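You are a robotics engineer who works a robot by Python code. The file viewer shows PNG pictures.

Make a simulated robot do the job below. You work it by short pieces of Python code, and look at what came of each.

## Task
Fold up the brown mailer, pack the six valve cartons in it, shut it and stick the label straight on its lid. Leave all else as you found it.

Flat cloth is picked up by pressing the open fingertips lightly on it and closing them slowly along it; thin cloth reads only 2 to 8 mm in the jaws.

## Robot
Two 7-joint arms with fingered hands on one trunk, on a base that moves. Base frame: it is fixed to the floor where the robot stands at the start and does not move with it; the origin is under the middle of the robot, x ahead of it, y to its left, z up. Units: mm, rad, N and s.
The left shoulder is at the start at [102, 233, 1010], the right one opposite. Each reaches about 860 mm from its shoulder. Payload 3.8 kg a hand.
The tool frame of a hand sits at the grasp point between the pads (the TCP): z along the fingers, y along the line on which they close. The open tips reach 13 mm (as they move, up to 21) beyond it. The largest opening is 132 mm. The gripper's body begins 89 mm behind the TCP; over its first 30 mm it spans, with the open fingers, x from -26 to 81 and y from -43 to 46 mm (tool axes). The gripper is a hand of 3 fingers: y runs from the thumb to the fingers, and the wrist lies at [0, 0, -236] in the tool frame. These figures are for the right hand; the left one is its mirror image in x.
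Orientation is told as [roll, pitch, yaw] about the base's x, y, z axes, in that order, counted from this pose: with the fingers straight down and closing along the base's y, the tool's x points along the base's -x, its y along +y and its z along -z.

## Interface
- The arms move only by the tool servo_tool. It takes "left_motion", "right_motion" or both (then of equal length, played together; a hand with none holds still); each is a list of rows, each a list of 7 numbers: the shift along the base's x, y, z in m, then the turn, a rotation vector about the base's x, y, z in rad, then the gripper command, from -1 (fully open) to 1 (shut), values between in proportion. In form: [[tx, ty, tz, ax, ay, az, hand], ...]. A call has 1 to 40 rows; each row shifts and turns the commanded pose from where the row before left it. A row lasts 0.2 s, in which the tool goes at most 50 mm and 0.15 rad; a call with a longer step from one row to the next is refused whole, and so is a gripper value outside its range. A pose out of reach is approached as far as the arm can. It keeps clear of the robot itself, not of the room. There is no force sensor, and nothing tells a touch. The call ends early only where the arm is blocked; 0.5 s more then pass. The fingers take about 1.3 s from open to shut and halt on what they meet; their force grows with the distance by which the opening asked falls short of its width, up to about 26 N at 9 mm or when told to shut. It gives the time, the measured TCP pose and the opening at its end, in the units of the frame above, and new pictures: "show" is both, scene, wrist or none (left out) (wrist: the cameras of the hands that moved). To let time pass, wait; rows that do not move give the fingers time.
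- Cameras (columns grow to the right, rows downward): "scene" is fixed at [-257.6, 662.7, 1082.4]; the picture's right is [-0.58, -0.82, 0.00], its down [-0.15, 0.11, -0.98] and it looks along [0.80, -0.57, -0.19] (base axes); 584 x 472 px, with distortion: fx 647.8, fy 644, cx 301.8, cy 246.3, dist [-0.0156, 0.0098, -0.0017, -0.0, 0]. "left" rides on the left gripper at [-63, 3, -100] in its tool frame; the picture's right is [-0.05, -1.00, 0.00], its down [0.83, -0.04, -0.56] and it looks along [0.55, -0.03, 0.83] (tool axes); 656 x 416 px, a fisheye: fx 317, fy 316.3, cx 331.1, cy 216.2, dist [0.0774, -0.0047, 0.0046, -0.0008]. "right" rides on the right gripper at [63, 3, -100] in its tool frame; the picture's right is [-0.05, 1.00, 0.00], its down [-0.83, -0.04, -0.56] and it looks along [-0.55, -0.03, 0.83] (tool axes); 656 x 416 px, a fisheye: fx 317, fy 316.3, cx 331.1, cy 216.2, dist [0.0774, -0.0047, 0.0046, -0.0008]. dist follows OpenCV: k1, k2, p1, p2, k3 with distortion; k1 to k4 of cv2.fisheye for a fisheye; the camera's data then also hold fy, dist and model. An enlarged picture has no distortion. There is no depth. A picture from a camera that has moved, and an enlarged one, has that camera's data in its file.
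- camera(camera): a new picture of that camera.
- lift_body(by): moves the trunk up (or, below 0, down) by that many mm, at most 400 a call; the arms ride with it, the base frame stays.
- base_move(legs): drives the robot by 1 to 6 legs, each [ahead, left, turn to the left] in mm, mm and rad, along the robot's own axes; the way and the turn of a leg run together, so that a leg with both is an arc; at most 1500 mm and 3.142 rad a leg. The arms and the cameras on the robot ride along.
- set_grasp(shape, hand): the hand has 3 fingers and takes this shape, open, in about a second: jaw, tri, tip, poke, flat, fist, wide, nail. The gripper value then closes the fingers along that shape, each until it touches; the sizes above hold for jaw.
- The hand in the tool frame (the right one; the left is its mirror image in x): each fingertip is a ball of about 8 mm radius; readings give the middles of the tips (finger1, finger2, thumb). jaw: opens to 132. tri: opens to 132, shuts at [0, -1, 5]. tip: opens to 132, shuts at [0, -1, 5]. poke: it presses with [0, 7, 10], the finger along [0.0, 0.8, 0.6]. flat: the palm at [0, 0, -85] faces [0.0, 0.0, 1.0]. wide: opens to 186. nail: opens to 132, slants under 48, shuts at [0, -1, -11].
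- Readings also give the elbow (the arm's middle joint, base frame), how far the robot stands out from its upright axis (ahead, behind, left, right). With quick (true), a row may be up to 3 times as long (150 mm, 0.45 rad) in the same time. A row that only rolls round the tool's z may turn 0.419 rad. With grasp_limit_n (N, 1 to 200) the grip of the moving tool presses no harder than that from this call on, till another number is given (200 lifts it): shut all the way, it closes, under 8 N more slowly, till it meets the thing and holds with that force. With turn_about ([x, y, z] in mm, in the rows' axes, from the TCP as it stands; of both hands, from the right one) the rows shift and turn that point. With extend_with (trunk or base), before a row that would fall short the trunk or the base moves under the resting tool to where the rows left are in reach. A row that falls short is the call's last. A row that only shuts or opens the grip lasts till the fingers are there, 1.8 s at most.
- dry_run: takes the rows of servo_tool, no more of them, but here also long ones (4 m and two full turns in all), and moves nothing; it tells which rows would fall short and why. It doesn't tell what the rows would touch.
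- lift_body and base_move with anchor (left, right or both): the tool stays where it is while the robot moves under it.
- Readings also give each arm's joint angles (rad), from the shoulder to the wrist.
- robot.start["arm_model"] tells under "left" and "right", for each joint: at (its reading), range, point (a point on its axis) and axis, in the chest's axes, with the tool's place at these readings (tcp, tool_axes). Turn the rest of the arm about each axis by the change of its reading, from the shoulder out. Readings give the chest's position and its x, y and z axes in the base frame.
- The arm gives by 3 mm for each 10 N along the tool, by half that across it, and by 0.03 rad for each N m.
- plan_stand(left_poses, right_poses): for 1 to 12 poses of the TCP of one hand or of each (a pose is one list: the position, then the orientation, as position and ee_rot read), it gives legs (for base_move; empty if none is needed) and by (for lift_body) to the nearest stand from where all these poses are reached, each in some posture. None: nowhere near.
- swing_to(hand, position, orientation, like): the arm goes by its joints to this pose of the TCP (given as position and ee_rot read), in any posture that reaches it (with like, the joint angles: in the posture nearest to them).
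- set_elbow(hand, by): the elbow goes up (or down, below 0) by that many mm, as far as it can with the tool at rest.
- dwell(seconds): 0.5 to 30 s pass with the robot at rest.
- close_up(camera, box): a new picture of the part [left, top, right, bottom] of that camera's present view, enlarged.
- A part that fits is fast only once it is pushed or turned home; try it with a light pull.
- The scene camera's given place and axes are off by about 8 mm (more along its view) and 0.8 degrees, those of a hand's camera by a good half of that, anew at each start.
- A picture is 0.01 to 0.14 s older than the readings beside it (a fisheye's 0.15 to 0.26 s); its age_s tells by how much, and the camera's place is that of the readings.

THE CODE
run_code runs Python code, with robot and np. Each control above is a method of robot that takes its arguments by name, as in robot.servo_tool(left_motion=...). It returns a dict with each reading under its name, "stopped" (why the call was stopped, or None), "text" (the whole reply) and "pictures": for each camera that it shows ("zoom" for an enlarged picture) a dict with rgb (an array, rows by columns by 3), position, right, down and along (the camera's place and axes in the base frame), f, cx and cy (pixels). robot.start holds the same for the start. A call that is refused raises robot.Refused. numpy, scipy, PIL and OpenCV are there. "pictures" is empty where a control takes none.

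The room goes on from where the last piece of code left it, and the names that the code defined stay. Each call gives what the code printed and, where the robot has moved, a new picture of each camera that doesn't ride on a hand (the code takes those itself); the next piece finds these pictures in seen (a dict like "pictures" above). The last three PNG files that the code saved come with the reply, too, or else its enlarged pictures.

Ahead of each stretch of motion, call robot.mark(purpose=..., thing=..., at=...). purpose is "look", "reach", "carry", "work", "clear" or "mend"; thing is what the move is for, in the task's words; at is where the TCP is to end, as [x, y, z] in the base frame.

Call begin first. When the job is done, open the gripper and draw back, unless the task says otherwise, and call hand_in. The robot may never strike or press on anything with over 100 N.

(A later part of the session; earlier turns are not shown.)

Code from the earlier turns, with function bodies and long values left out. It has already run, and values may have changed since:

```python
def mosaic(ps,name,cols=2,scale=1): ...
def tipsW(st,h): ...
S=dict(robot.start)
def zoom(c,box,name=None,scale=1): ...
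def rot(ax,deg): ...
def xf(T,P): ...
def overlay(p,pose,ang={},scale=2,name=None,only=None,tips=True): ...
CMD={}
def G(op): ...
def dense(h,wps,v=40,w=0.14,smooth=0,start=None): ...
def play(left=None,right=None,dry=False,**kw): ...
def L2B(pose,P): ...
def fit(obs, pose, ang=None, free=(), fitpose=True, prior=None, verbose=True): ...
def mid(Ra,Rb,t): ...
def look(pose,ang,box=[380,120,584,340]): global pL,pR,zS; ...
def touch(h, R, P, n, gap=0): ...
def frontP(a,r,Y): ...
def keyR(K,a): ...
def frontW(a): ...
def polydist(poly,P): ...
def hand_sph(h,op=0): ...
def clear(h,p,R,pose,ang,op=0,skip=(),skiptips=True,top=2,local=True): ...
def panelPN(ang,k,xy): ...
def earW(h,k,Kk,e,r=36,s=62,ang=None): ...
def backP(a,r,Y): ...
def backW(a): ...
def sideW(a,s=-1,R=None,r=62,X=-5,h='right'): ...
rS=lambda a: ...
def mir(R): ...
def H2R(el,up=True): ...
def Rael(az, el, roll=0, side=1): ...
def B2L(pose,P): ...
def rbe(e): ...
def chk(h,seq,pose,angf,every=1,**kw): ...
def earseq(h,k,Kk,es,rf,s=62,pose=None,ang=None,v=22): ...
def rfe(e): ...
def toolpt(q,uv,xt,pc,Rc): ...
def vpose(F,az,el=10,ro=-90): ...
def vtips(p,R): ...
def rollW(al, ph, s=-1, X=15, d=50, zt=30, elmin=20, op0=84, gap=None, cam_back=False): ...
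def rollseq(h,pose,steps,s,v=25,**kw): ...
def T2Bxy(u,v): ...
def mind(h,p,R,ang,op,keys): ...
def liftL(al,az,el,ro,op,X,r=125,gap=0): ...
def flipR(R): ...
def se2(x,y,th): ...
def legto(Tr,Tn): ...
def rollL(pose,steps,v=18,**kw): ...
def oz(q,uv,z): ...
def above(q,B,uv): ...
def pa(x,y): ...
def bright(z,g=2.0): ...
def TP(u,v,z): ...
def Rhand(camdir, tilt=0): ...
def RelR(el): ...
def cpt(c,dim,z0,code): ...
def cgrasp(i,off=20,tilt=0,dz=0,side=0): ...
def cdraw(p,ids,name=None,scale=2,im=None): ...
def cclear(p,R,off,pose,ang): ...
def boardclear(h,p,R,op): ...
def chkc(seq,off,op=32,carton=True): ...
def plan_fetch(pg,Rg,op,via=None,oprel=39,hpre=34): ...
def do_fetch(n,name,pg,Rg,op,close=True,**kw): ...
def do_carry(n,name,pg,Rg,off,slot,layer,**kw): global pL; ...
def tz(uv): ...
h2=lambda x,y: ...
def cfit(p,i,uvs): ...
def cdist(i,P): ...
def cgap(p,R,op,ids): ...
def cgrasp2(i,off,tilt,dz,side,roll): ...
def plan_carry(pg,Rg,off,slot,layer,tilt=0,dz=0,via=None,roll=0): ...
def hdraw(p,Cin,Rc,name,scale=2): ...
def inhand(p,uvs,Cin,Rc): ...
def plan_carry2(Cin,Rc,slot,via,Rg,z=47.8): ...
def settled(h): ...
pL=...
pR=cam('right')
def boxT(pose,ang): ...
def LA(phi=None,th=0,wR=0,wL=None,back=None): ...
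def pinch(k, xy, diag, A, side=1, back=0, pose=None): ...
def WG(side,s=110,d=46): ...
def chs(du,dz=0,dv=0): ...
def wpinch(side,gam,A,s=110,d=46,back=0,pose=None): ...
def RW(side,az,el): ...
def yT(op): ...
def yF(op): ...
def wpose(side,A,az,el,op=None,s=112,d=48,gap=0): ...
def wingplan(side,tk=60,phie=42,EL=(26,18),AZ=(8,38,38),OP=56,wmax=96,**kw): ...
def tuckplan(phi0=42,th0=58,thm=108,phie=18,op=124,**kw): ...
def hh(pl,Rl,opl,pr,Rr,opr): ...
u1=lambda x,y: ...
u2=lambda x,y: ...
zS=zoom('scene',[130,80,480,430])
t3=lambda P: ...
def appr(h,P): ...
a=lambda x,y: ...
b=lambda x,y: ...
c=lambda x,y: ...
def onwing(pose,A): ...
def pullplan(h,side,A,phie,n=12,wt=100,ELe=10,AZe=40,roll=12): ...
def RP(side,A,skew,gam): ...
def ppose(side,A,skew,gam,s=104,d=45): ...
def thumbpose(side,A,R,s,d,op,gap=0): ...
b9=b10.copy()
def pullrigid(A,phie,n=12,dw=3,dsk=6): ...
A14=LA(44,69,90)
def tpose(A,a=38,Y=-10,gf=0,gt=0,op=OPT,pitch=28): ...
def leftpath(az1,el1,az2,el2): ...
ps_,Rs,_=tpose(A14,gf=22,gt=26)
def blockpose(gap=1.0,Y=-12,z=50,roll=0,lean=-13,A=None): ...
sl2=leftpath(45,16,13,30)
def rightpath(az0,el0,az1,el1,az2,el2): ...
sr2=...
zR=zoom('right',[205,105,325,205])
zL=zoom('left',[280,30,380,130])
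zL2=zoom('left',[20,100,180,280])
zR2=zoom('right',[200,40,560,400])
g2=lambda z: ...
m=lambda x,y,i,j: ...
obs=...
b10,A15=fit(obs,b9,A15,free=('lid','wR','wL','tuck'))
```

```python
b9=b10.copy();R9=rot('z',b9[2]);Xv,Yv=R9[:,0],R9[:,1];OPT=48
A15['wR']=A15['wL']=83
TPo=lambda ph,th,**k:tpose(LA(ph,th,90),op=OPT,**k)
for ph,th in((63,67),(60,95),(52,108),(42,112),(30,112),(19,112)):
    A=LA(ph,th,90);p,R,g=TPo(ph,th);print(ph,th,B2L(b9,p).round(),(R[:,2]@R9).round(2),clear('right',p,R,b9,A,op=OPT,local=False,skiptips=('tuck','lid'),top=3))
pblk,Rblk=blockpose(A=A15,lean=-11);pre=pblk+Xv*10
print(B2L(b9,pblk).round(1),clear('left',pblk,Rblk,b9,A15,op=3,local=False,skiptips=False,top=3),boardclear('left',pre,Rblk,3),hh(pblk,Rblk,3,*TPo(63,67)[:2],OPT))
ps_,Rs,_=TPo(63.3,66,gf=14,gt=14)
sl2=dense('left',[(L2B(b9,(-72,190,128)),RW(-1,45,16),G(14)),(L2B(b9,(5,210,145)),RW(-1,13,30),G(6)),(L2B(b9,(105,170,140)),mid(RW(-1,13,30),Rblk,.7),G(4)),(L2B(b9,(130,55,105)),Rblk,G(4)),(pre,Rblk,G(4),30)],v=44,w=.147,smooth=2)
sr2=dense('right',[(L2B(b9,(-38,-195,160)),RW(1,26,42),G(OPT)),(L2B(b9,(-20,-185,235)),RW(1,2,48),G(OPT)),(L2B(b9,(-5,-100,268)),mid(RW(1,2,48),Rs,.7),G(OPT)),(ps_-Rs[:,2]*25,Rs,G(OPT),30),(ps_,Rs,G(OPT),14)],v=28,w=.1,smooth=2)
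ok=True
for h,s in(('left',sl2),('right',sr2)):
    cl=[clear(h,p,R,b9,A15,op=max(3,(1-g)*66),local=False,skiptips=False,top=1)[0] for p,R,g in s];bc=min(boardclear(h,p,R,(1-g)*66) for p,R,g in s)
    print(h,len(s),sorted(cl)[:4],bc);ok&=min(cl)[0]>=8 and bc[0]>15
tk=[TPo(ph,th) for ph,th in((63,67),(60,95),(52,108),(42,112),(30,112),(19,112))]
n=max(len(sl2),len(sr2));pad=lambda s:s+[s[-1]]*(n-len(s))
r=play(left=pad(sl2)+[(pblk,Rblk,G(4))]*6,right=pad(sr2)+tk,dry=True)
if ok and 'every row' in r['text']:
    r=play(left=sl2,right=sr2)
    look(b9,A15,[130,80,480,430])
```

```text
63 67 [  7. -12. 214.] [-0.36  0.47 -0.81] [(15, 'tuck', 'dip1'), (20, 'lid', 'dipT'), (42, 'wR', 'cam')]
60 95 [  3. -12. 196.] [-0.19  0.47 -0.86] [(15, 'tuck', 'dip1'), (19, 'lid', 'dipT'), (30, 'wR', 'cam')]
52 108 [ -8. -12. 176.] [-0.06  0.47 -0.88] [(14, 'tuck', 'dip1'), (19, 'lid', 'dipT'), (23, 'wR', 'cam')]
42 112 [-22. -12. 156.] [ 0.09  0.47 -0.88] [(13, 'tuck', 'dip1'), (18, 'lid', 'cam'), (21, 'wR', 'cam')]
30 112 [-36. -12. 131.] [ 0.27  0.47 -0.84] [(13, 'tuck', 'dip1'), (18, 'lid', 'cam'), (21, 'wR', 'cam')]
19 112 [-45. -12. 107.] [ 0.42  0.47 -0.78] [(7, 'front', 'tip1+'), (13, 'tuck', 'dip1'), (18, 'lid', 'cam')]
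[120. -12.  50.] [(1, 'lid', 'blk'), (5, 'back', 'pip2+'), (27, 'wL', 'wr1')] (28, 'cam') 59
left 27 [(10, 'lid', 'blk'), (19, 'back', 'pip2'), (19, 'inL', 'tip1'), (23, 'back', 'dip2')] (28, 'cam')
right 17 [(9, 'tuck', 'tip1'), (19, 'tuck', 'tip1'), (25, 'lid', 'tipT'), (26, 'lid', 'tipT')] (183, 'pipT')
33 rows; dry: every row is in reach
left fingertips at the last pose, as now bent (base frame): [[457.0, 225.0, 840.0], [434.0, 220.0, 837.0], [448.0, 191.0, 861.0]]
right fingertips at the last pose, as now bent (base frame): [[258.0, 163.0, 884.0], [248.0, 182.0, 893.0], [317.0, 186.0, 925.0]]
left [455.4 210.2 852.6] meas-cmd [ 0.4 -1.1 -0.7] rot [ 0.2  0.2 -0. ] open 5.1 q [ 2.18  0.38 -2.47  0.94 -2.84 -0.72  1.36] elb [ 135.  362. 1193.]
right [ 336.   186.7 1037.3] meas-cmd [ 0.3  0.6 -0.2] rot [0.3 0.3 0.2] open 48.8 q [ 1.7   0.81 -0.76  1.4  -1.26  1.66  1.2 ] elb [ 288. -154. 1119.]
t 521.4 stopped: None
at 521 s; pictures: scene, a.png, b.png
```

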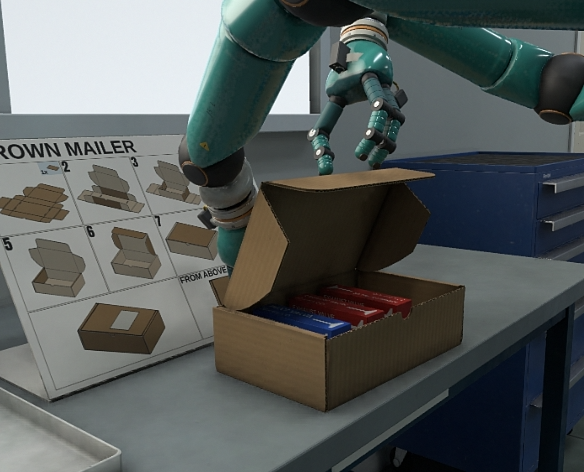

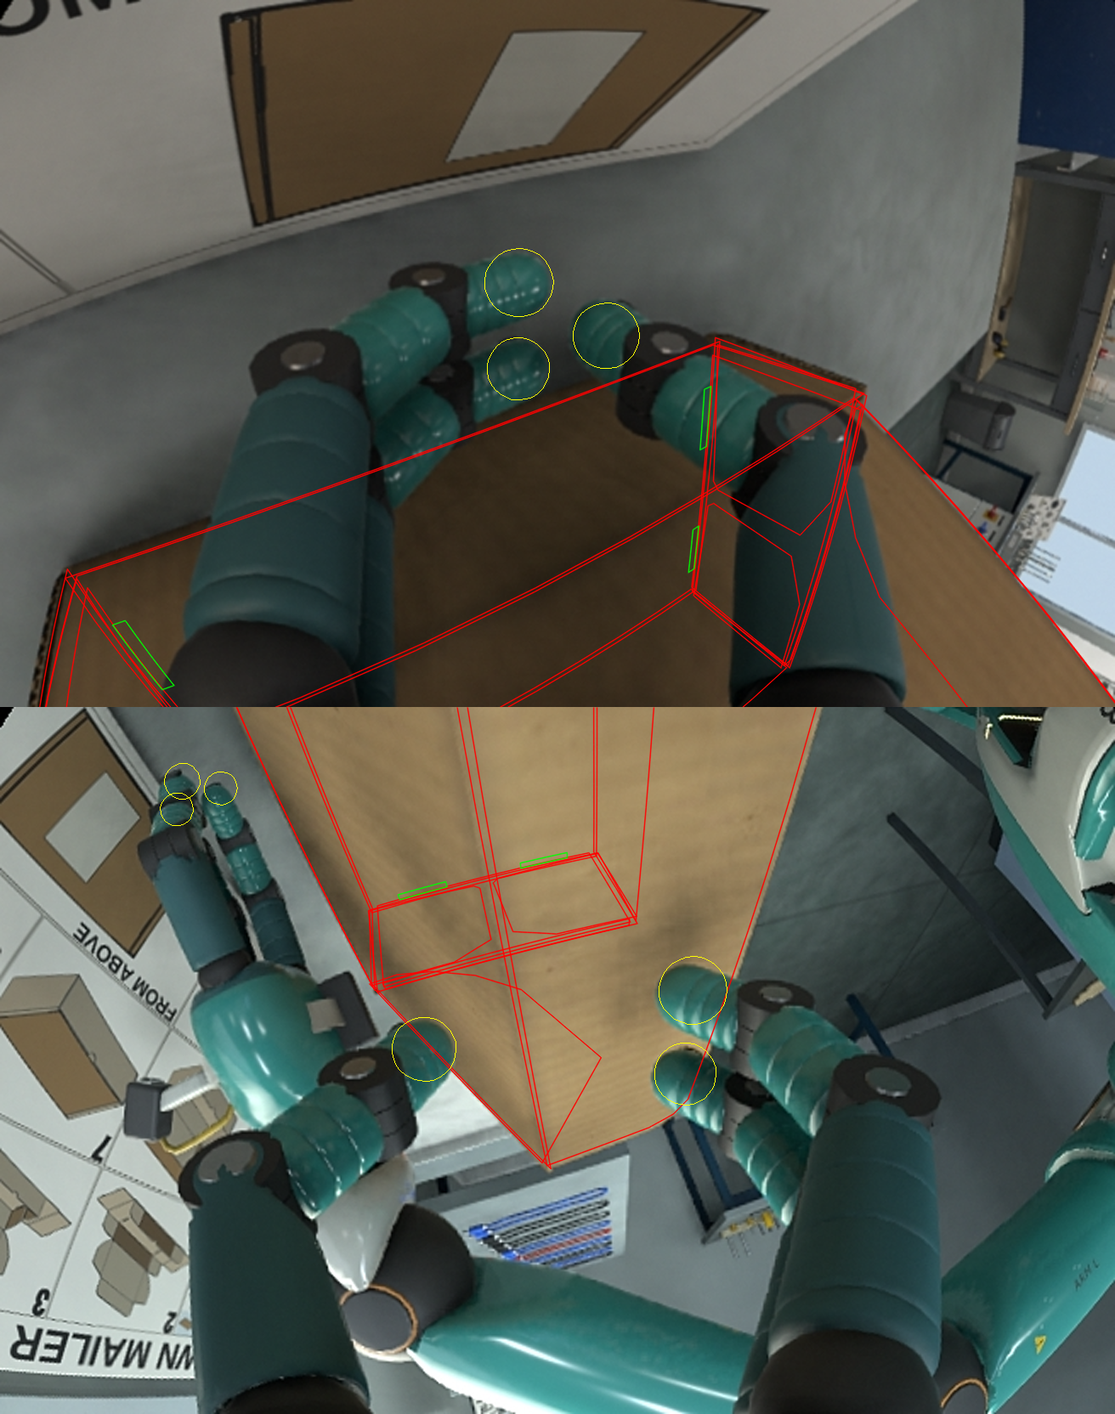

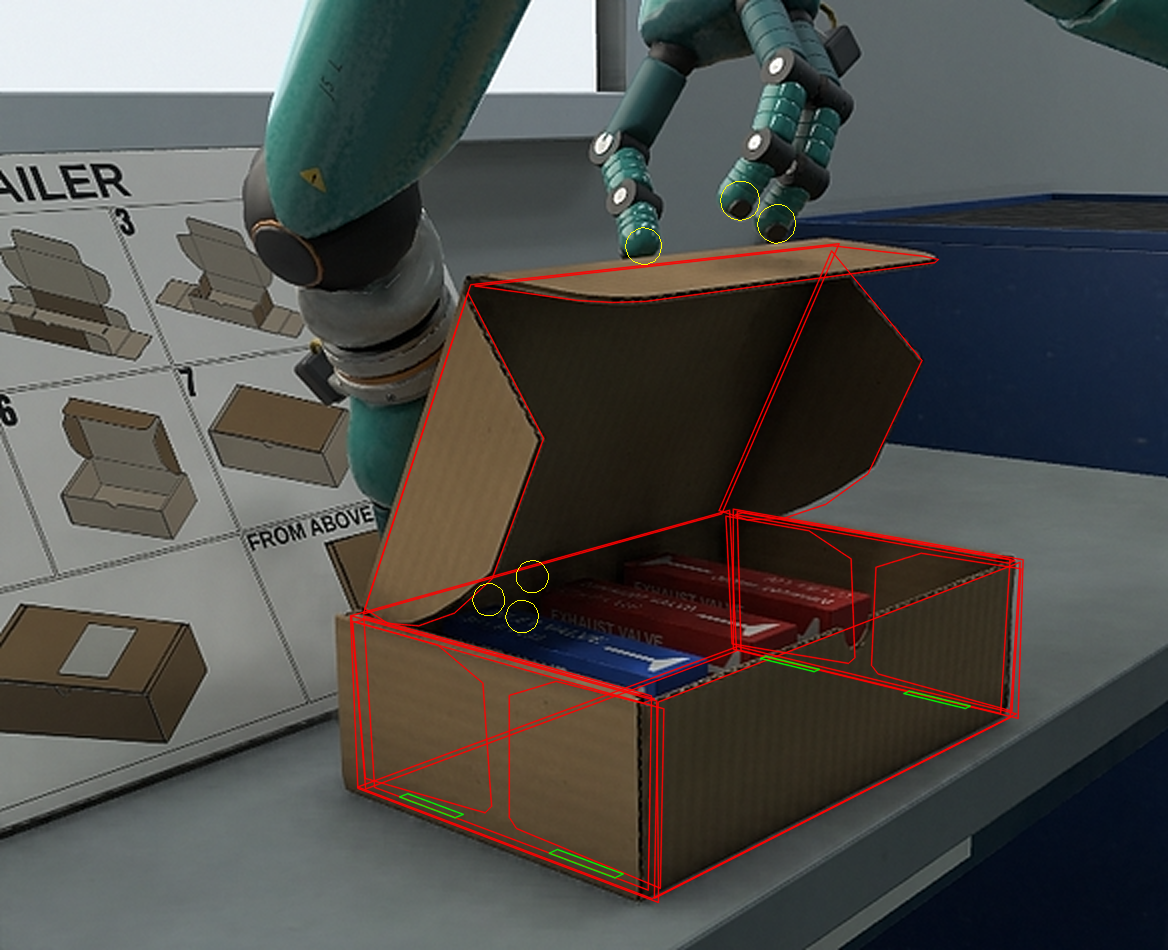

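```python
obs=[(zS,'front',(-158,128,-1.5),c(650,704)),(zS,'front',(-158,-128,-1.5),c(1011,559)),(zS,'base',(-82,133,-3),c(637,899)),(zS,'base',(-84,-130,-3),c(1006,712)),(zS,'base',(82,133,-3),c(346,791)),
(zS,'lid',(318.5,121.5,-1.5),c(467,281)),(zS,'wL',(290,186,-1.5),c(540,440)),(zS,'wL',(225,186,-1.5),c(495,571)),(zS,'wR',(290,-186,-1.5),c(921,361)),(zS,'wR',(225,-186,-1.5),c(872,469)),(zS,'tuck',(382,-110,-1.5),c(936,259)),
(pL,'base',(83,-132,-3),a(716,338)),(pL,'base',(83,132,-3),a(62,566)),(pL,'outR',(81,-207.5,-3),a(864,388)),(pR,'lid',(318.5,121.5,-3),b(549,1169))]
b10,A15=fit(obs,b9,A15,free=('lid','wR','wL','tuck'));print(B2L(b9,np.r_[b10[:2],803.3]).round(1),'phi',180-A15['back']-A15['lid'])
b9=b10.copy();R9=rot('z',b9[2]);Xv,Yv=R9[:,0],R9[:,1]
path=[(63.5,68),(62.5,76),(61,84),(59,91),(57,97),(54.5,102),(52,106),(49.5,109),(47,111),(44.5,112)]
sr3=dense('right',[(*TPo(63.5,67,gf=6,gt=5),7)])+[TPo(*x) for x in path]
pblk,_=blockpose(A=LA(45,100,90),lean=-11,gap=1.5);p0,R,g=CMD['left'];print(B2L(b9,p0).round(1),B2L(b9,pblk).round(1))
sl3=[(p0+(pblk-p0)*min(1,(i+1)/8),R,g) for i in range(len(sr3))]
print([clear('left',sl3[i+len(sr3)-10][0],R,b9,LA(*x,90),op=4,local=False,skiptips=False,top=1)[0] for i,x in enumerate(path)])
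r=play(left=sl3,right=sr3,dry=True)
if 'every row' in r['text']:
    robot.mark(purpose='work',thing='shut the mailer lid and tuck its flap in',at=TPo(19,112)[0].round().tolist())
    r=play(left=sl3+[sl3[-1]]*2,right=sr3+[sr3[-1]]*2);print(S['right_fingertips'])
    look(b9,LA(44.5,112,88),[170,190,490,462])
```

```text
pose [328.6 197.7  12.1 803.3] {'front': 88.0, 'back': 86.6, 'feR': 90.0, 'beR': 90.0, 'outR': 90.0, 'topR': 90.0, 'inR': 90.0, 'feL': 90.0, 'beL': 90.0, 'outL': 90.0, 'topL': 90.0, 'inL': 90.0, 'lid': 31.1, 'tuck': 65.6, 'wR': 75.4, 'wL': 87.5} res [ 1.  -1.3  1.2  0.7  0.7  1.9  1.1  2.8  0.7  0.9 -0.8  1.6  2.1  0.7 -1.   3.3  1.4 -0.8 -1.5  0.4 -0.7 -0.  -0.6 -3.8 -1.6 -0.9  1.5  1.2 -2.6  0.7]
[3.6 0.7 0. ] phi 62.274500527374
[126.4 -13.1  50. ] [116. -12.  50.]
[(4, 'lid', 'blk'), (4, 'lid', 'blk'), (5, 'back', 'pip2+'), (4, 'back', 'pip2+'), (3, 'back', 'pip2+'), (2, 'back', 'pip2+'), (2, 'back', 'pip2+'), (2, 'back', 'pip2+'), (2, 'back', 'pip2+'), (2, 'back', 'pip2+')]
12 rows; dry: every row is in reach
left fingertips at the last pose, as now bent (base frame): [[457.0, 220.0, 846.0], [434.0, 214.0, 841.0], [447.0, 200.0, 856.0]]
right fingertips at the last pose, as now bent (base frame): [[284.0, 169.0, 952.0], [279.0, 189.0, 963.0], [345.0, 192.0, 962.0]]
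left [443.9 210.1 854.5] meas-cmd [-0.7 -0.1  1.2] rot [ 0.2  0.1 -0. ] open 5.1 q [ 2.21  0.4  -2.47  1.02 -2.84 -0.67  1.34] elb [ 130.  368. 1204.]
right [311.3 183.  965.6] meas-cmd [-2.1  0.9  1.7] rot [ 0.3 -0.1  0.4] open 49.2 q [ 1.52  0.93 -0.81  1.85 -1.57  1.4   1.29] elb [ 280. -210. 1085.]
t 524.5 stopped: None
[[11.9, 34.8, 5.1], [-11.7, 31.1, 5.6], [-0.4, -33.5, 4.4]]
at 525 s; pictures: scene, a.png, b.png
```

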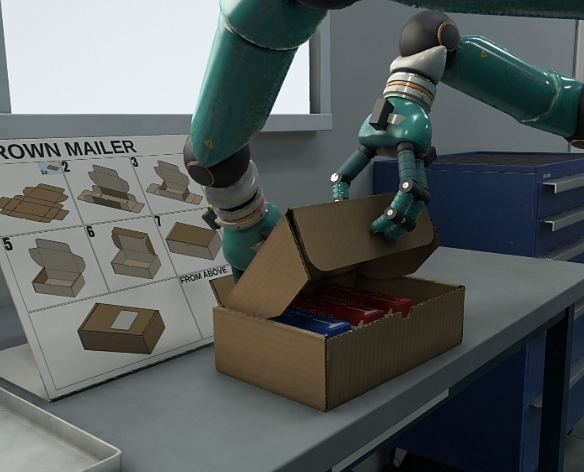

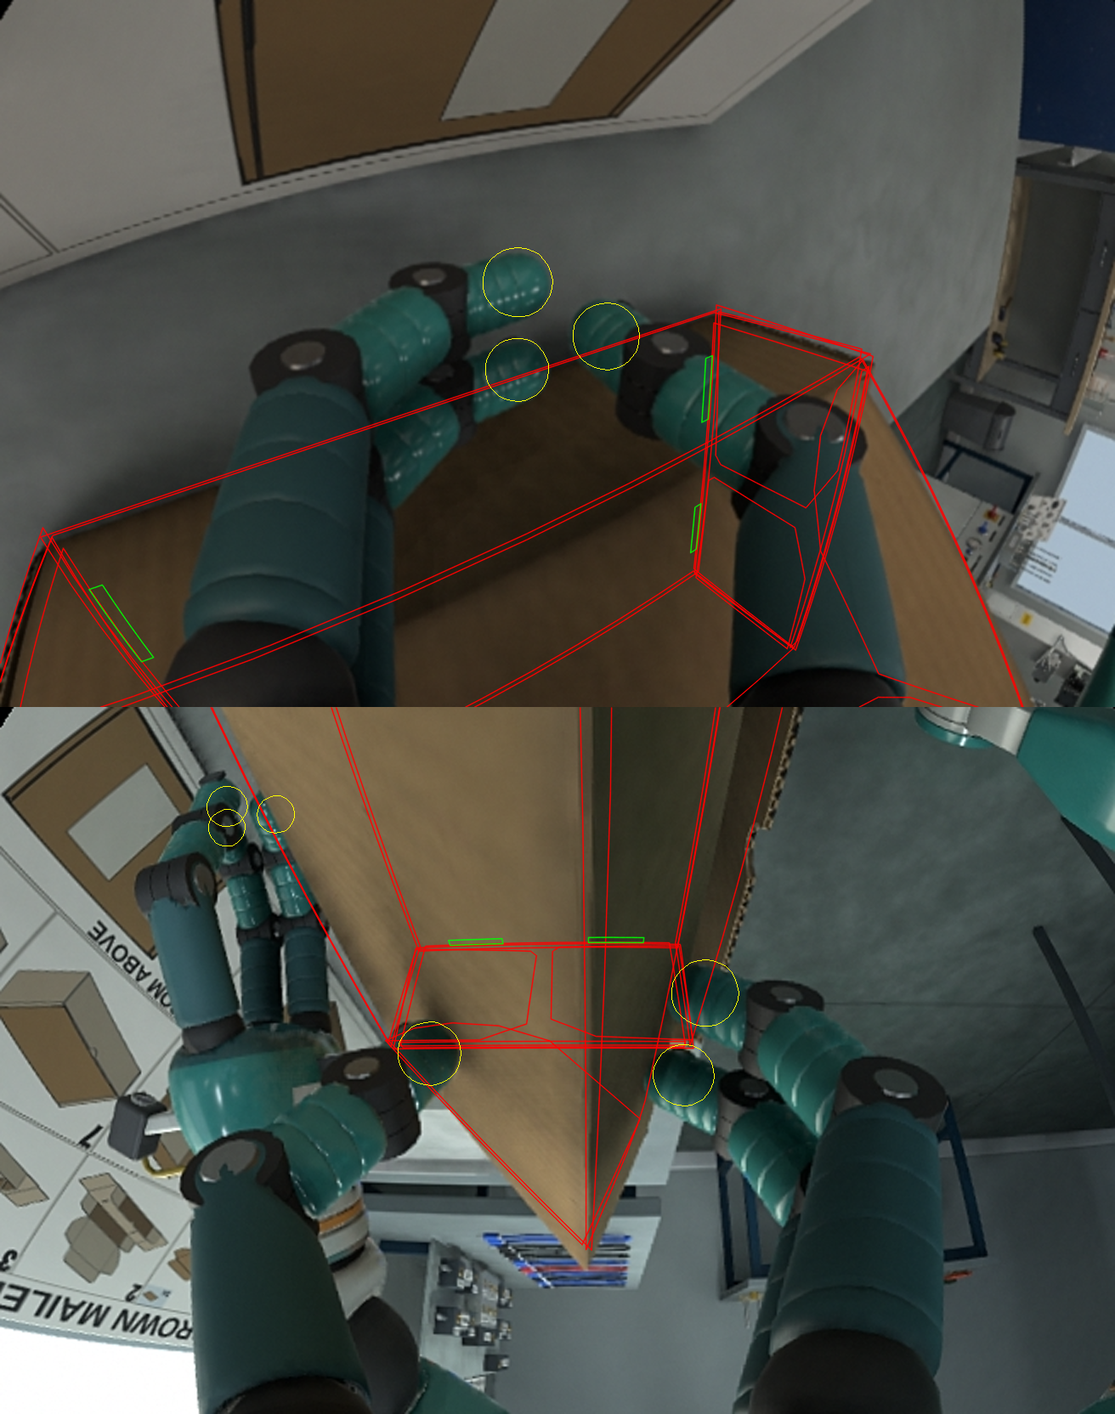

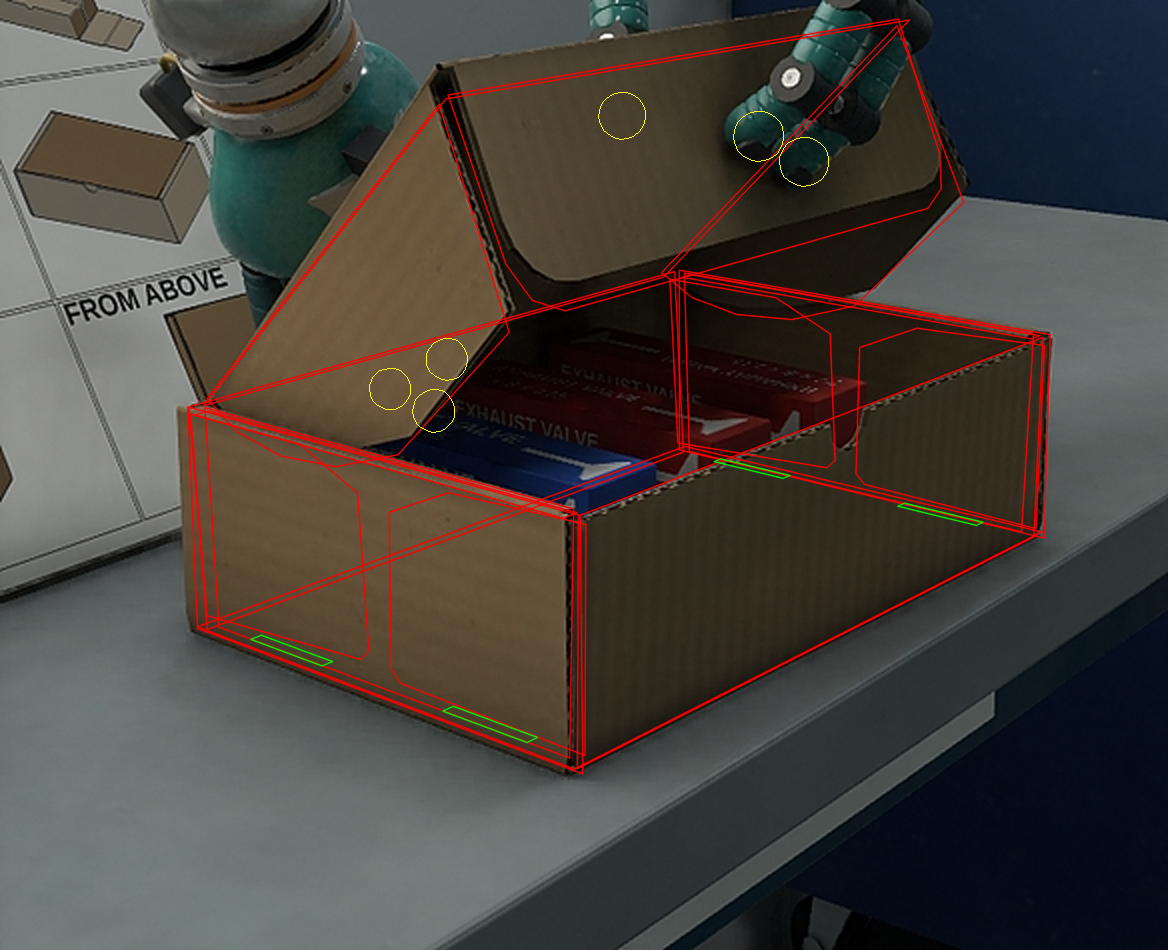

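```python
obs=[(zS,'lid',(318.5,121.5,-1.5),c(437,68)),(zS,'tuck',(382,110,-3),c(527,268)),(zS,'tuck',(387.5,98,-3),c(560,281)),(zS,'wL',(290,186,-1.5),c(511,308)),(zS,'wR',(290,-186,-1.5),c(968,185)),
(zS,'tuck',((387.5,98,-3),(387.5,-98,-3)),c(700,246),'line'),(zS,'tuck',((387.5,98,-3),(387.5,-98,-3)),c(900,193),'line'),(pR,'lid',(318.5,121.5,-3),b(584,1270)),(pR,'tuck',((387.5,98,-3),(387.5,-98,-3)),b(718,712),'line'),(pR,'tuck',((387.5,98,-3),(387.5,-98,-3)),b(685,900),'line')]
_,A16=fit(obs,b9,LA(48,107,88),free=('lid','wR','wL','tuck'),fitpose=False);print('phi',180-A16['back']-A16['lid'])
T=boxT(b9,A16)
for k,i in(('tuck',0),('tuck',1),('lid',2)): P=(tipsW(S,'right')[i]-T[k][:3,3])@T[k][:3,:3];print(k,P.round(1))
for ph in(30,25,20):
    B=dict(A16);B['lid']=180-B['back']-ph;print(ph,B2L(b9,xf(boxT(b9,B)['tuck'],np.array([387.5,0,-3.]))).round(1))
```

```text
pose [328.6 197.7  12.1 803.3] {'front': 89.0, 'back': 86.6, 'feR': 90.0, 'beR': 90.0, 'outR': 90.0, 'topR': 90.0, 'inR': 90.0, 'feL': 90.0, 'beL': 90.0, 'outL': 90.0, 'topL': 90.0, 'inL': 90.0, 'lid': 46.1, 'tuck': 113.6, 'wR': 83.8, 'wL': 92.5} res [-2.6  1.6 -0.   1.9  0.1  1.3 -0.3 -1.  -0.8 -2.  -0.5 -0.1 -4.7 -1.8 -0.3 -0.4]
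phi 47.26092406147774
tuck [369.8 -19.  -14.6]
tuck [358.6   2.  -16.3]
lid [271.6  -8.1  -6.1]
30 [-60.8   0.   86. ]
25 [-61.2   0.   73. ]
20 [-60.5   0.   60.1]
at 525 s; pictures: none, as the robot has not moved
```

```python
sr4=[TPo(ph,th) for ph,th in((41,111.5),(37,111),(33,110.5),(29,110),(26,110))]
r=play(right=sr4);print(S['right_fingertips'])
look(b9,LA(28,110,88),[170,190,490,462])
```

```text
right [287.9 177.8 928. ] meas-cmd [-2.7  0.6  1.4] rot [ 0.2 -0.   0.4] open 48.9 q [ 1.4   0.98 -0.88  2.2  -2.02  1.28  1.48] elb [ 268. -240. 1060.]
t 526.0 stopped: None
[[11.7, 34.4, 5.0], [-12.0, 30.5, 5.0], [0.2, -34.9, 3.9]]
at 526 s; pictures: scene, a.png, b.png
```

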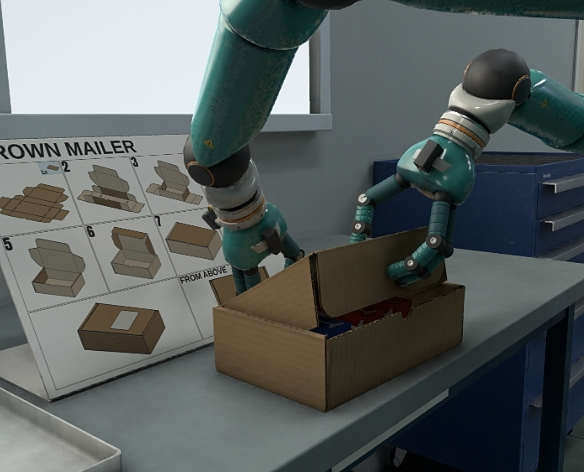

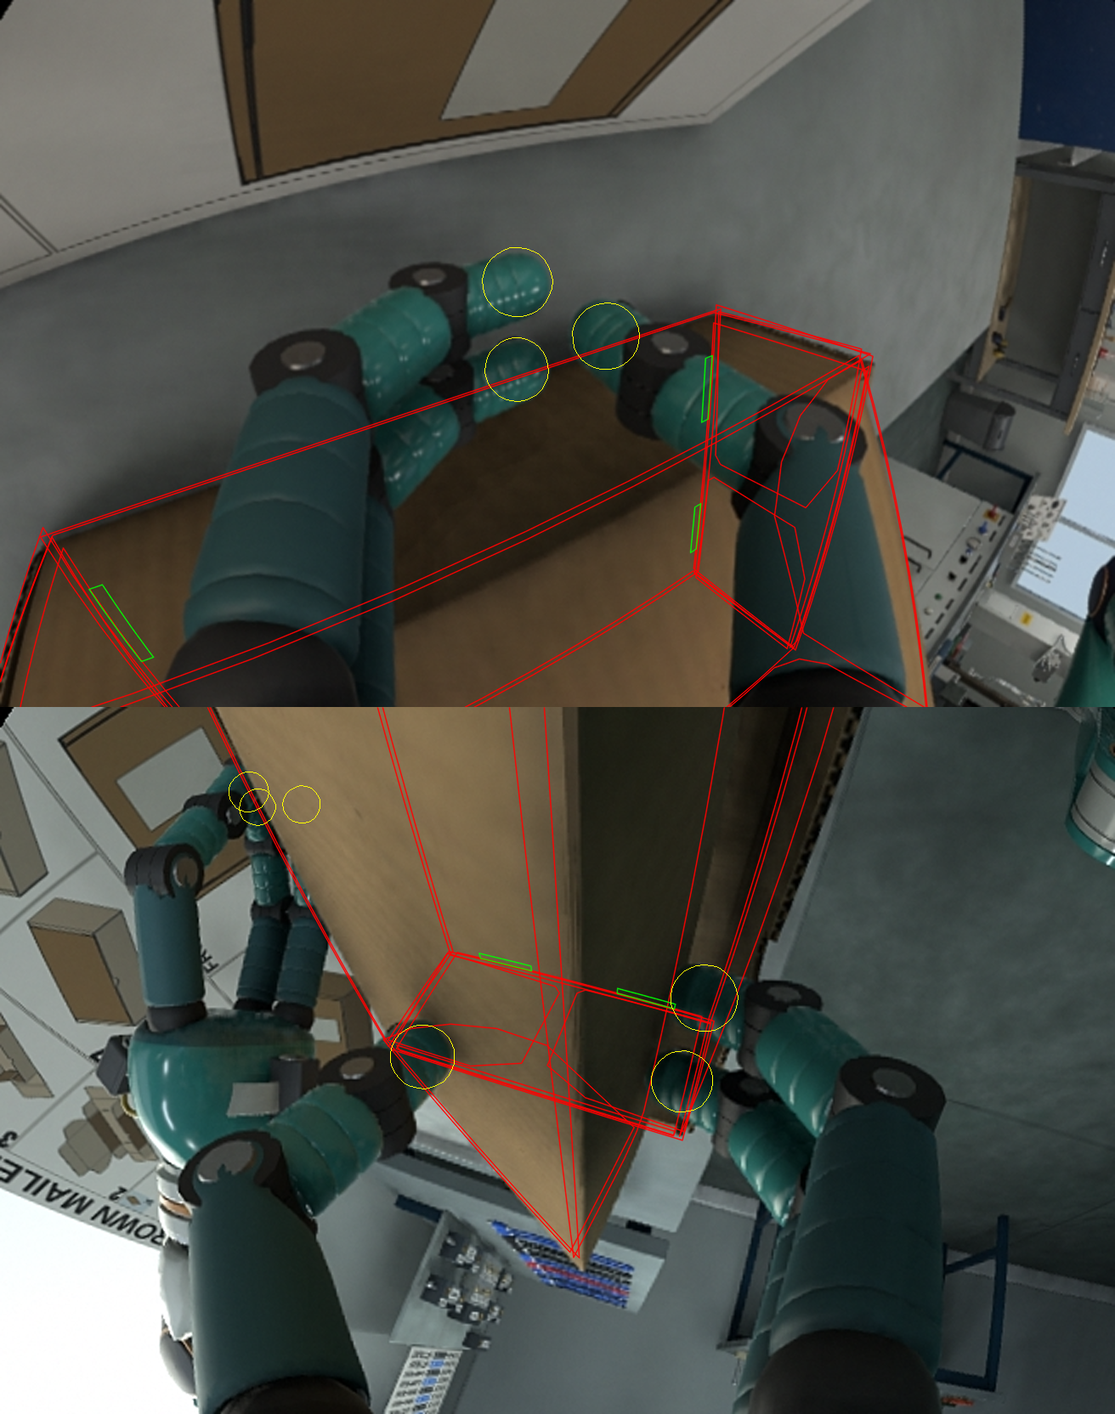

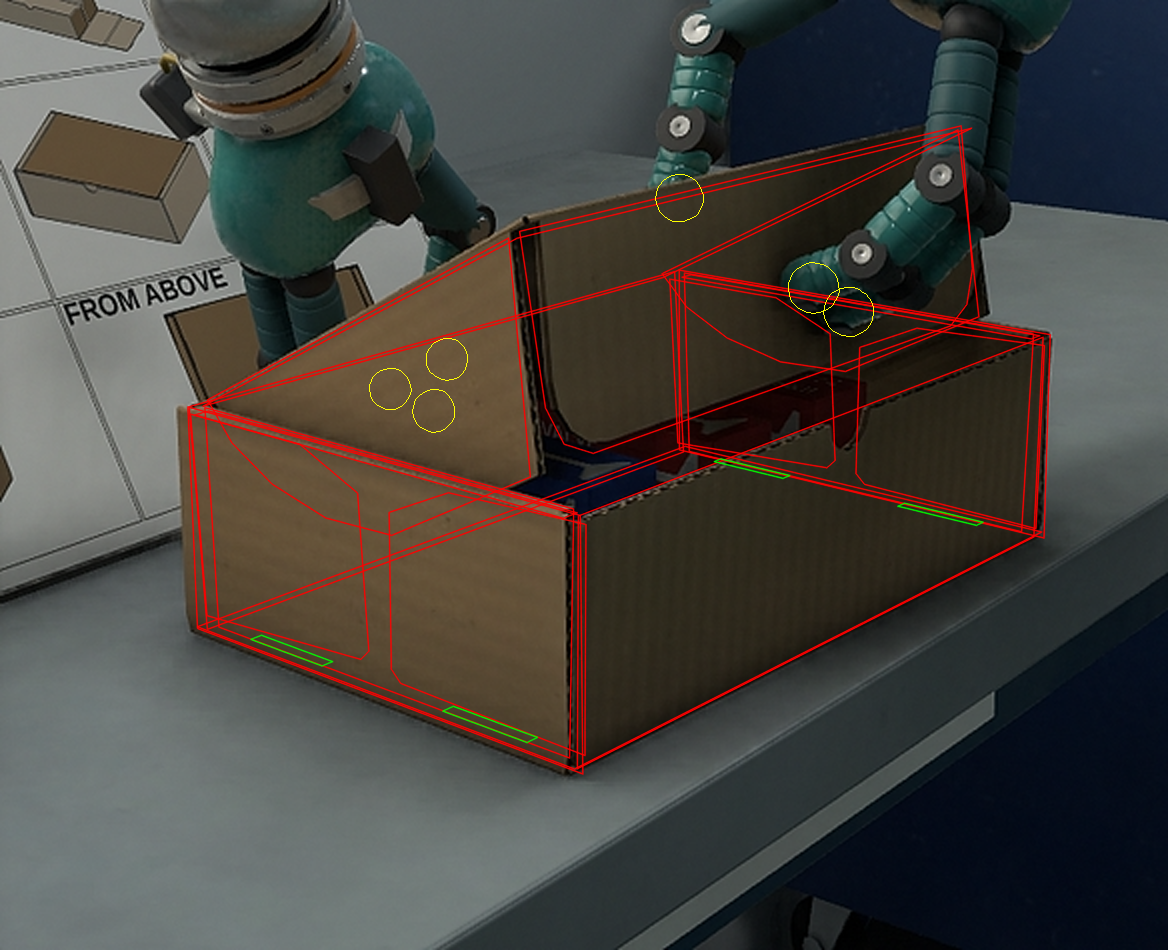

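```python
sr5=[TPo(ph,th,a=a_) for ph,th,a_ in((23,109.5,36),(20,109,34),(17.5,108.5,32))]
print([clear('right',p,R,b9,LA(ph,108,90),op=OPT,local=False,skiptips=('tuck','lid'),top=2) for (p,R,g),ph in zip(sr5,(25,22,19.5))])
r=play(right=sr5)
look(b9,LA(20,108,88),[170,190,490,462])
```

```text
[[(13, 'tuck', 'dip1'), (15, 'lid', 'dipT')], [(12, 'front', 'tip1'), (13, 'tuck', 'dip1')], [(8, 'front', 'tip1'), (13, 'tuck', 'dip1')]]
right [282.2 178.6 911.6] meas-cmd [-3.8  2.4  1.6] rot [ 0.4 -0.2  0.4] open 49.4 q [ 1.36  0.97 -0.91  2.23 -2.12  1.26  1.5 ] elb [ 265. -240. 1049.]
t 527.2 stopped: None
at 527 s; pictures: scene, a.png, b.png
```

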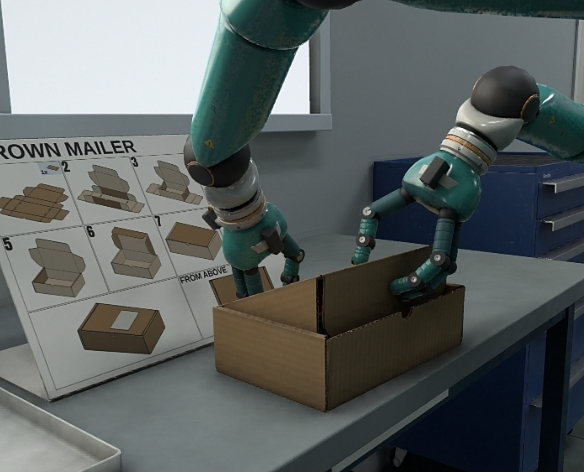

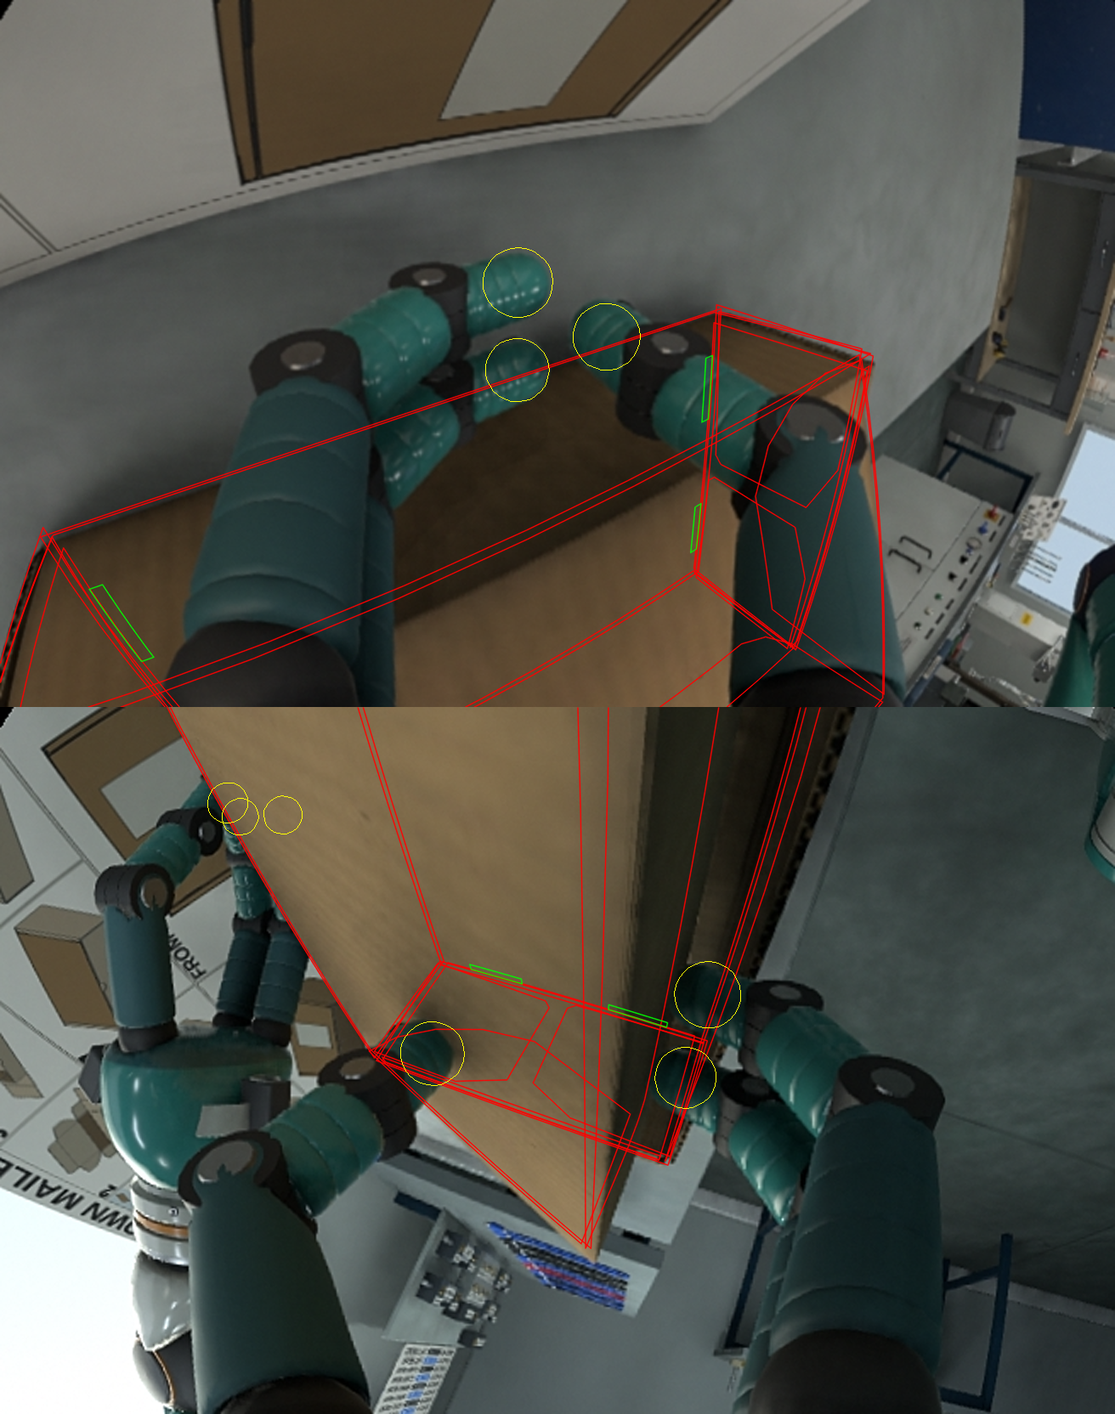

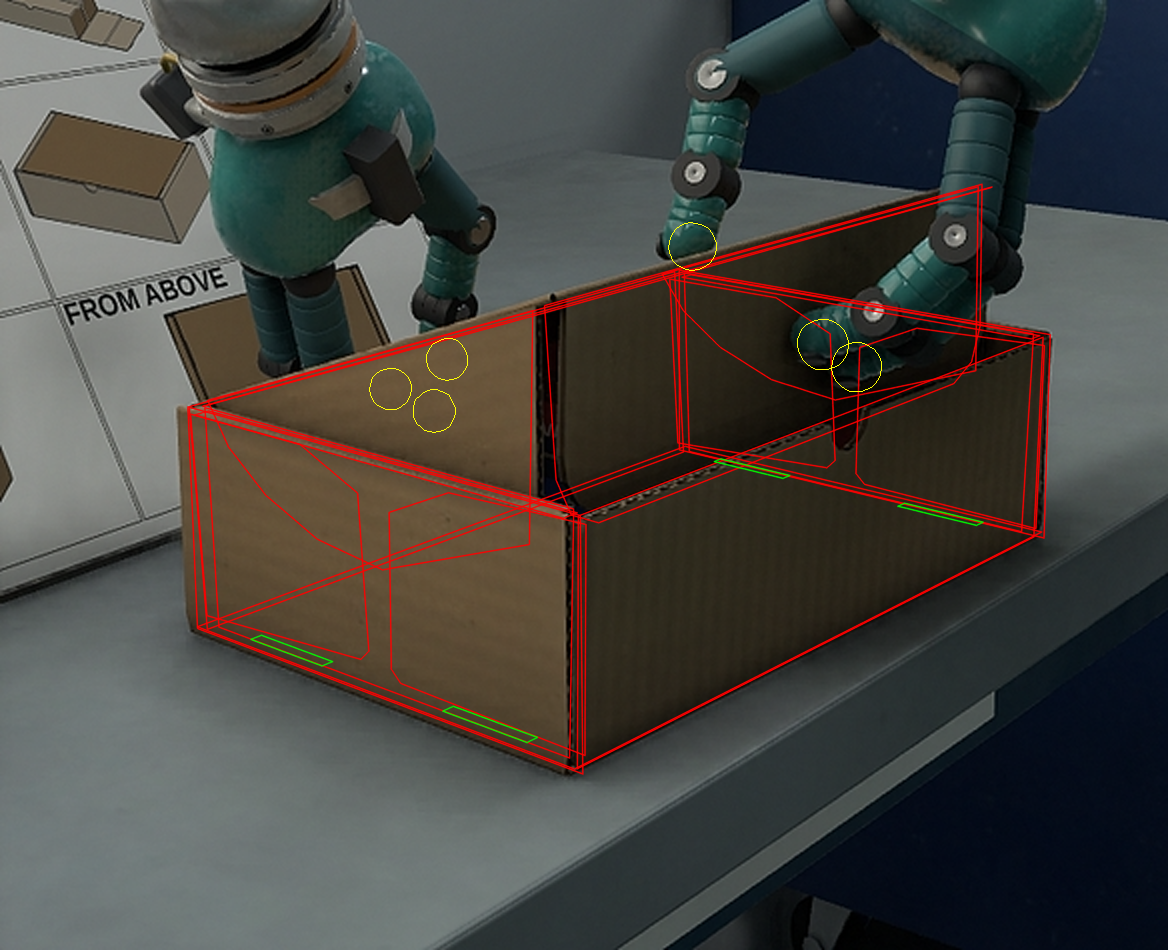

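```python
p,R,g=CMD['right'];tt=np.array([0,yT(OPT),3.8]);T=boxT(b9,LA(17.5,108,90))['lid'];Pl=(p+R@tt-T[:3,3])@T[:3,:3];print(Pl.round(1))
seq=[(17.2,7),(16.5,14),(15.5,21),(14,28),(12,33),(9.5,37),(7,39),(4.5,40),(2.5,40),(1,40),(-0.5,40),(-2,40)]
sr6=[]
for ph,dl in seq:
    Rr=rot(Yv,dl)@R;sr6.append((xf(boxT(b9,LA(ph,100,90))['lid'],Pl)-Rr@tt,Rr,g))
print((sr6[-1][1][:,2]@R9).round(2),B2L(b9,sr6[-1][0]).round())
def thw(ph): return np.interp(ph,[0,10,20],[88,96,101])
cl=[clear('right',p_,R_,b9,LA(ph+2.5,thw(ph+2.5),90),op=OPT,local=False,skiptips=('lid',),top=2) for (p_,R_,g_),(ph,dl) in zip(sr6,seq)];print(cl)
r=play(right=sr6,dry=True)
if 'every row' in r['text'] and min(c_[0][0] for c_ in cl[4:])>2:
    r=play(right=sr6);print(S['right_fingertips'])
    look(b9,LA(0,90,90),[170,190,490,462])
```

```text
[268.1 -10.3 -11.5]
[-0.25  0.47 -0.85] [-54. -12.  93.]
[[(-2, 'tuck', 'tip1'), (11, 'front', 'tip1')], [(1, 'tuck', 'tip1'), (15, 'lid', 'dipT')], [(4, 'tuck', 'tip1'), (15, 'lid', 'dipT')], [(6, 'tuck', 'tip1'), (15, 'lid', 'dipT')], [(7, 'tuck', 'tip1'), (14, 'lid', 'dipT')], [(7, 'tuck', 'tip1'), (13, 'lid', 'dipT')], [(8, 'tuck', 'tip1'), (12, 'lid', 'dipT')], [(10, 'tuck', 'tip1'), (11, 'lid', 'dipT')], [(11, 'lid', 'dipT'), (11, 'tuck', 'tip1')], [(11, 'lid', 'dipT'), (12, 'tuck', 'tip1')], [(10, 'lid', 'dipT'), (13, 'tuck', 'tip1')], [(10, 'lid', 'dipT'), (11, 'front', 'tip1')]]
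12 rows; dry: every row is in reach
right fingertips at the last pose, as now bent (base frame): [[245.0, 161.0, 896.0], [248.0, 183.0, 906.0], [308.0, 184.0, 884.0]]
right [277.  176.3 899.4] meas-cmd [-1.7  1.6  3. ] rot [ 0.5 -0.2  0.3] open 48.6 q [ 1.4   0.85 -0.84  1.71 -1.4   1.43  1.24] elb [ 273. -200. 1043.]
t 529.9 stopped: None
[[11.6, 32.5, 5.0], [-12.3, 31.9, 4.5], [0.2, -31.9, 3.7]]
at 530 s; pictures: scene, a.png, b.png
```

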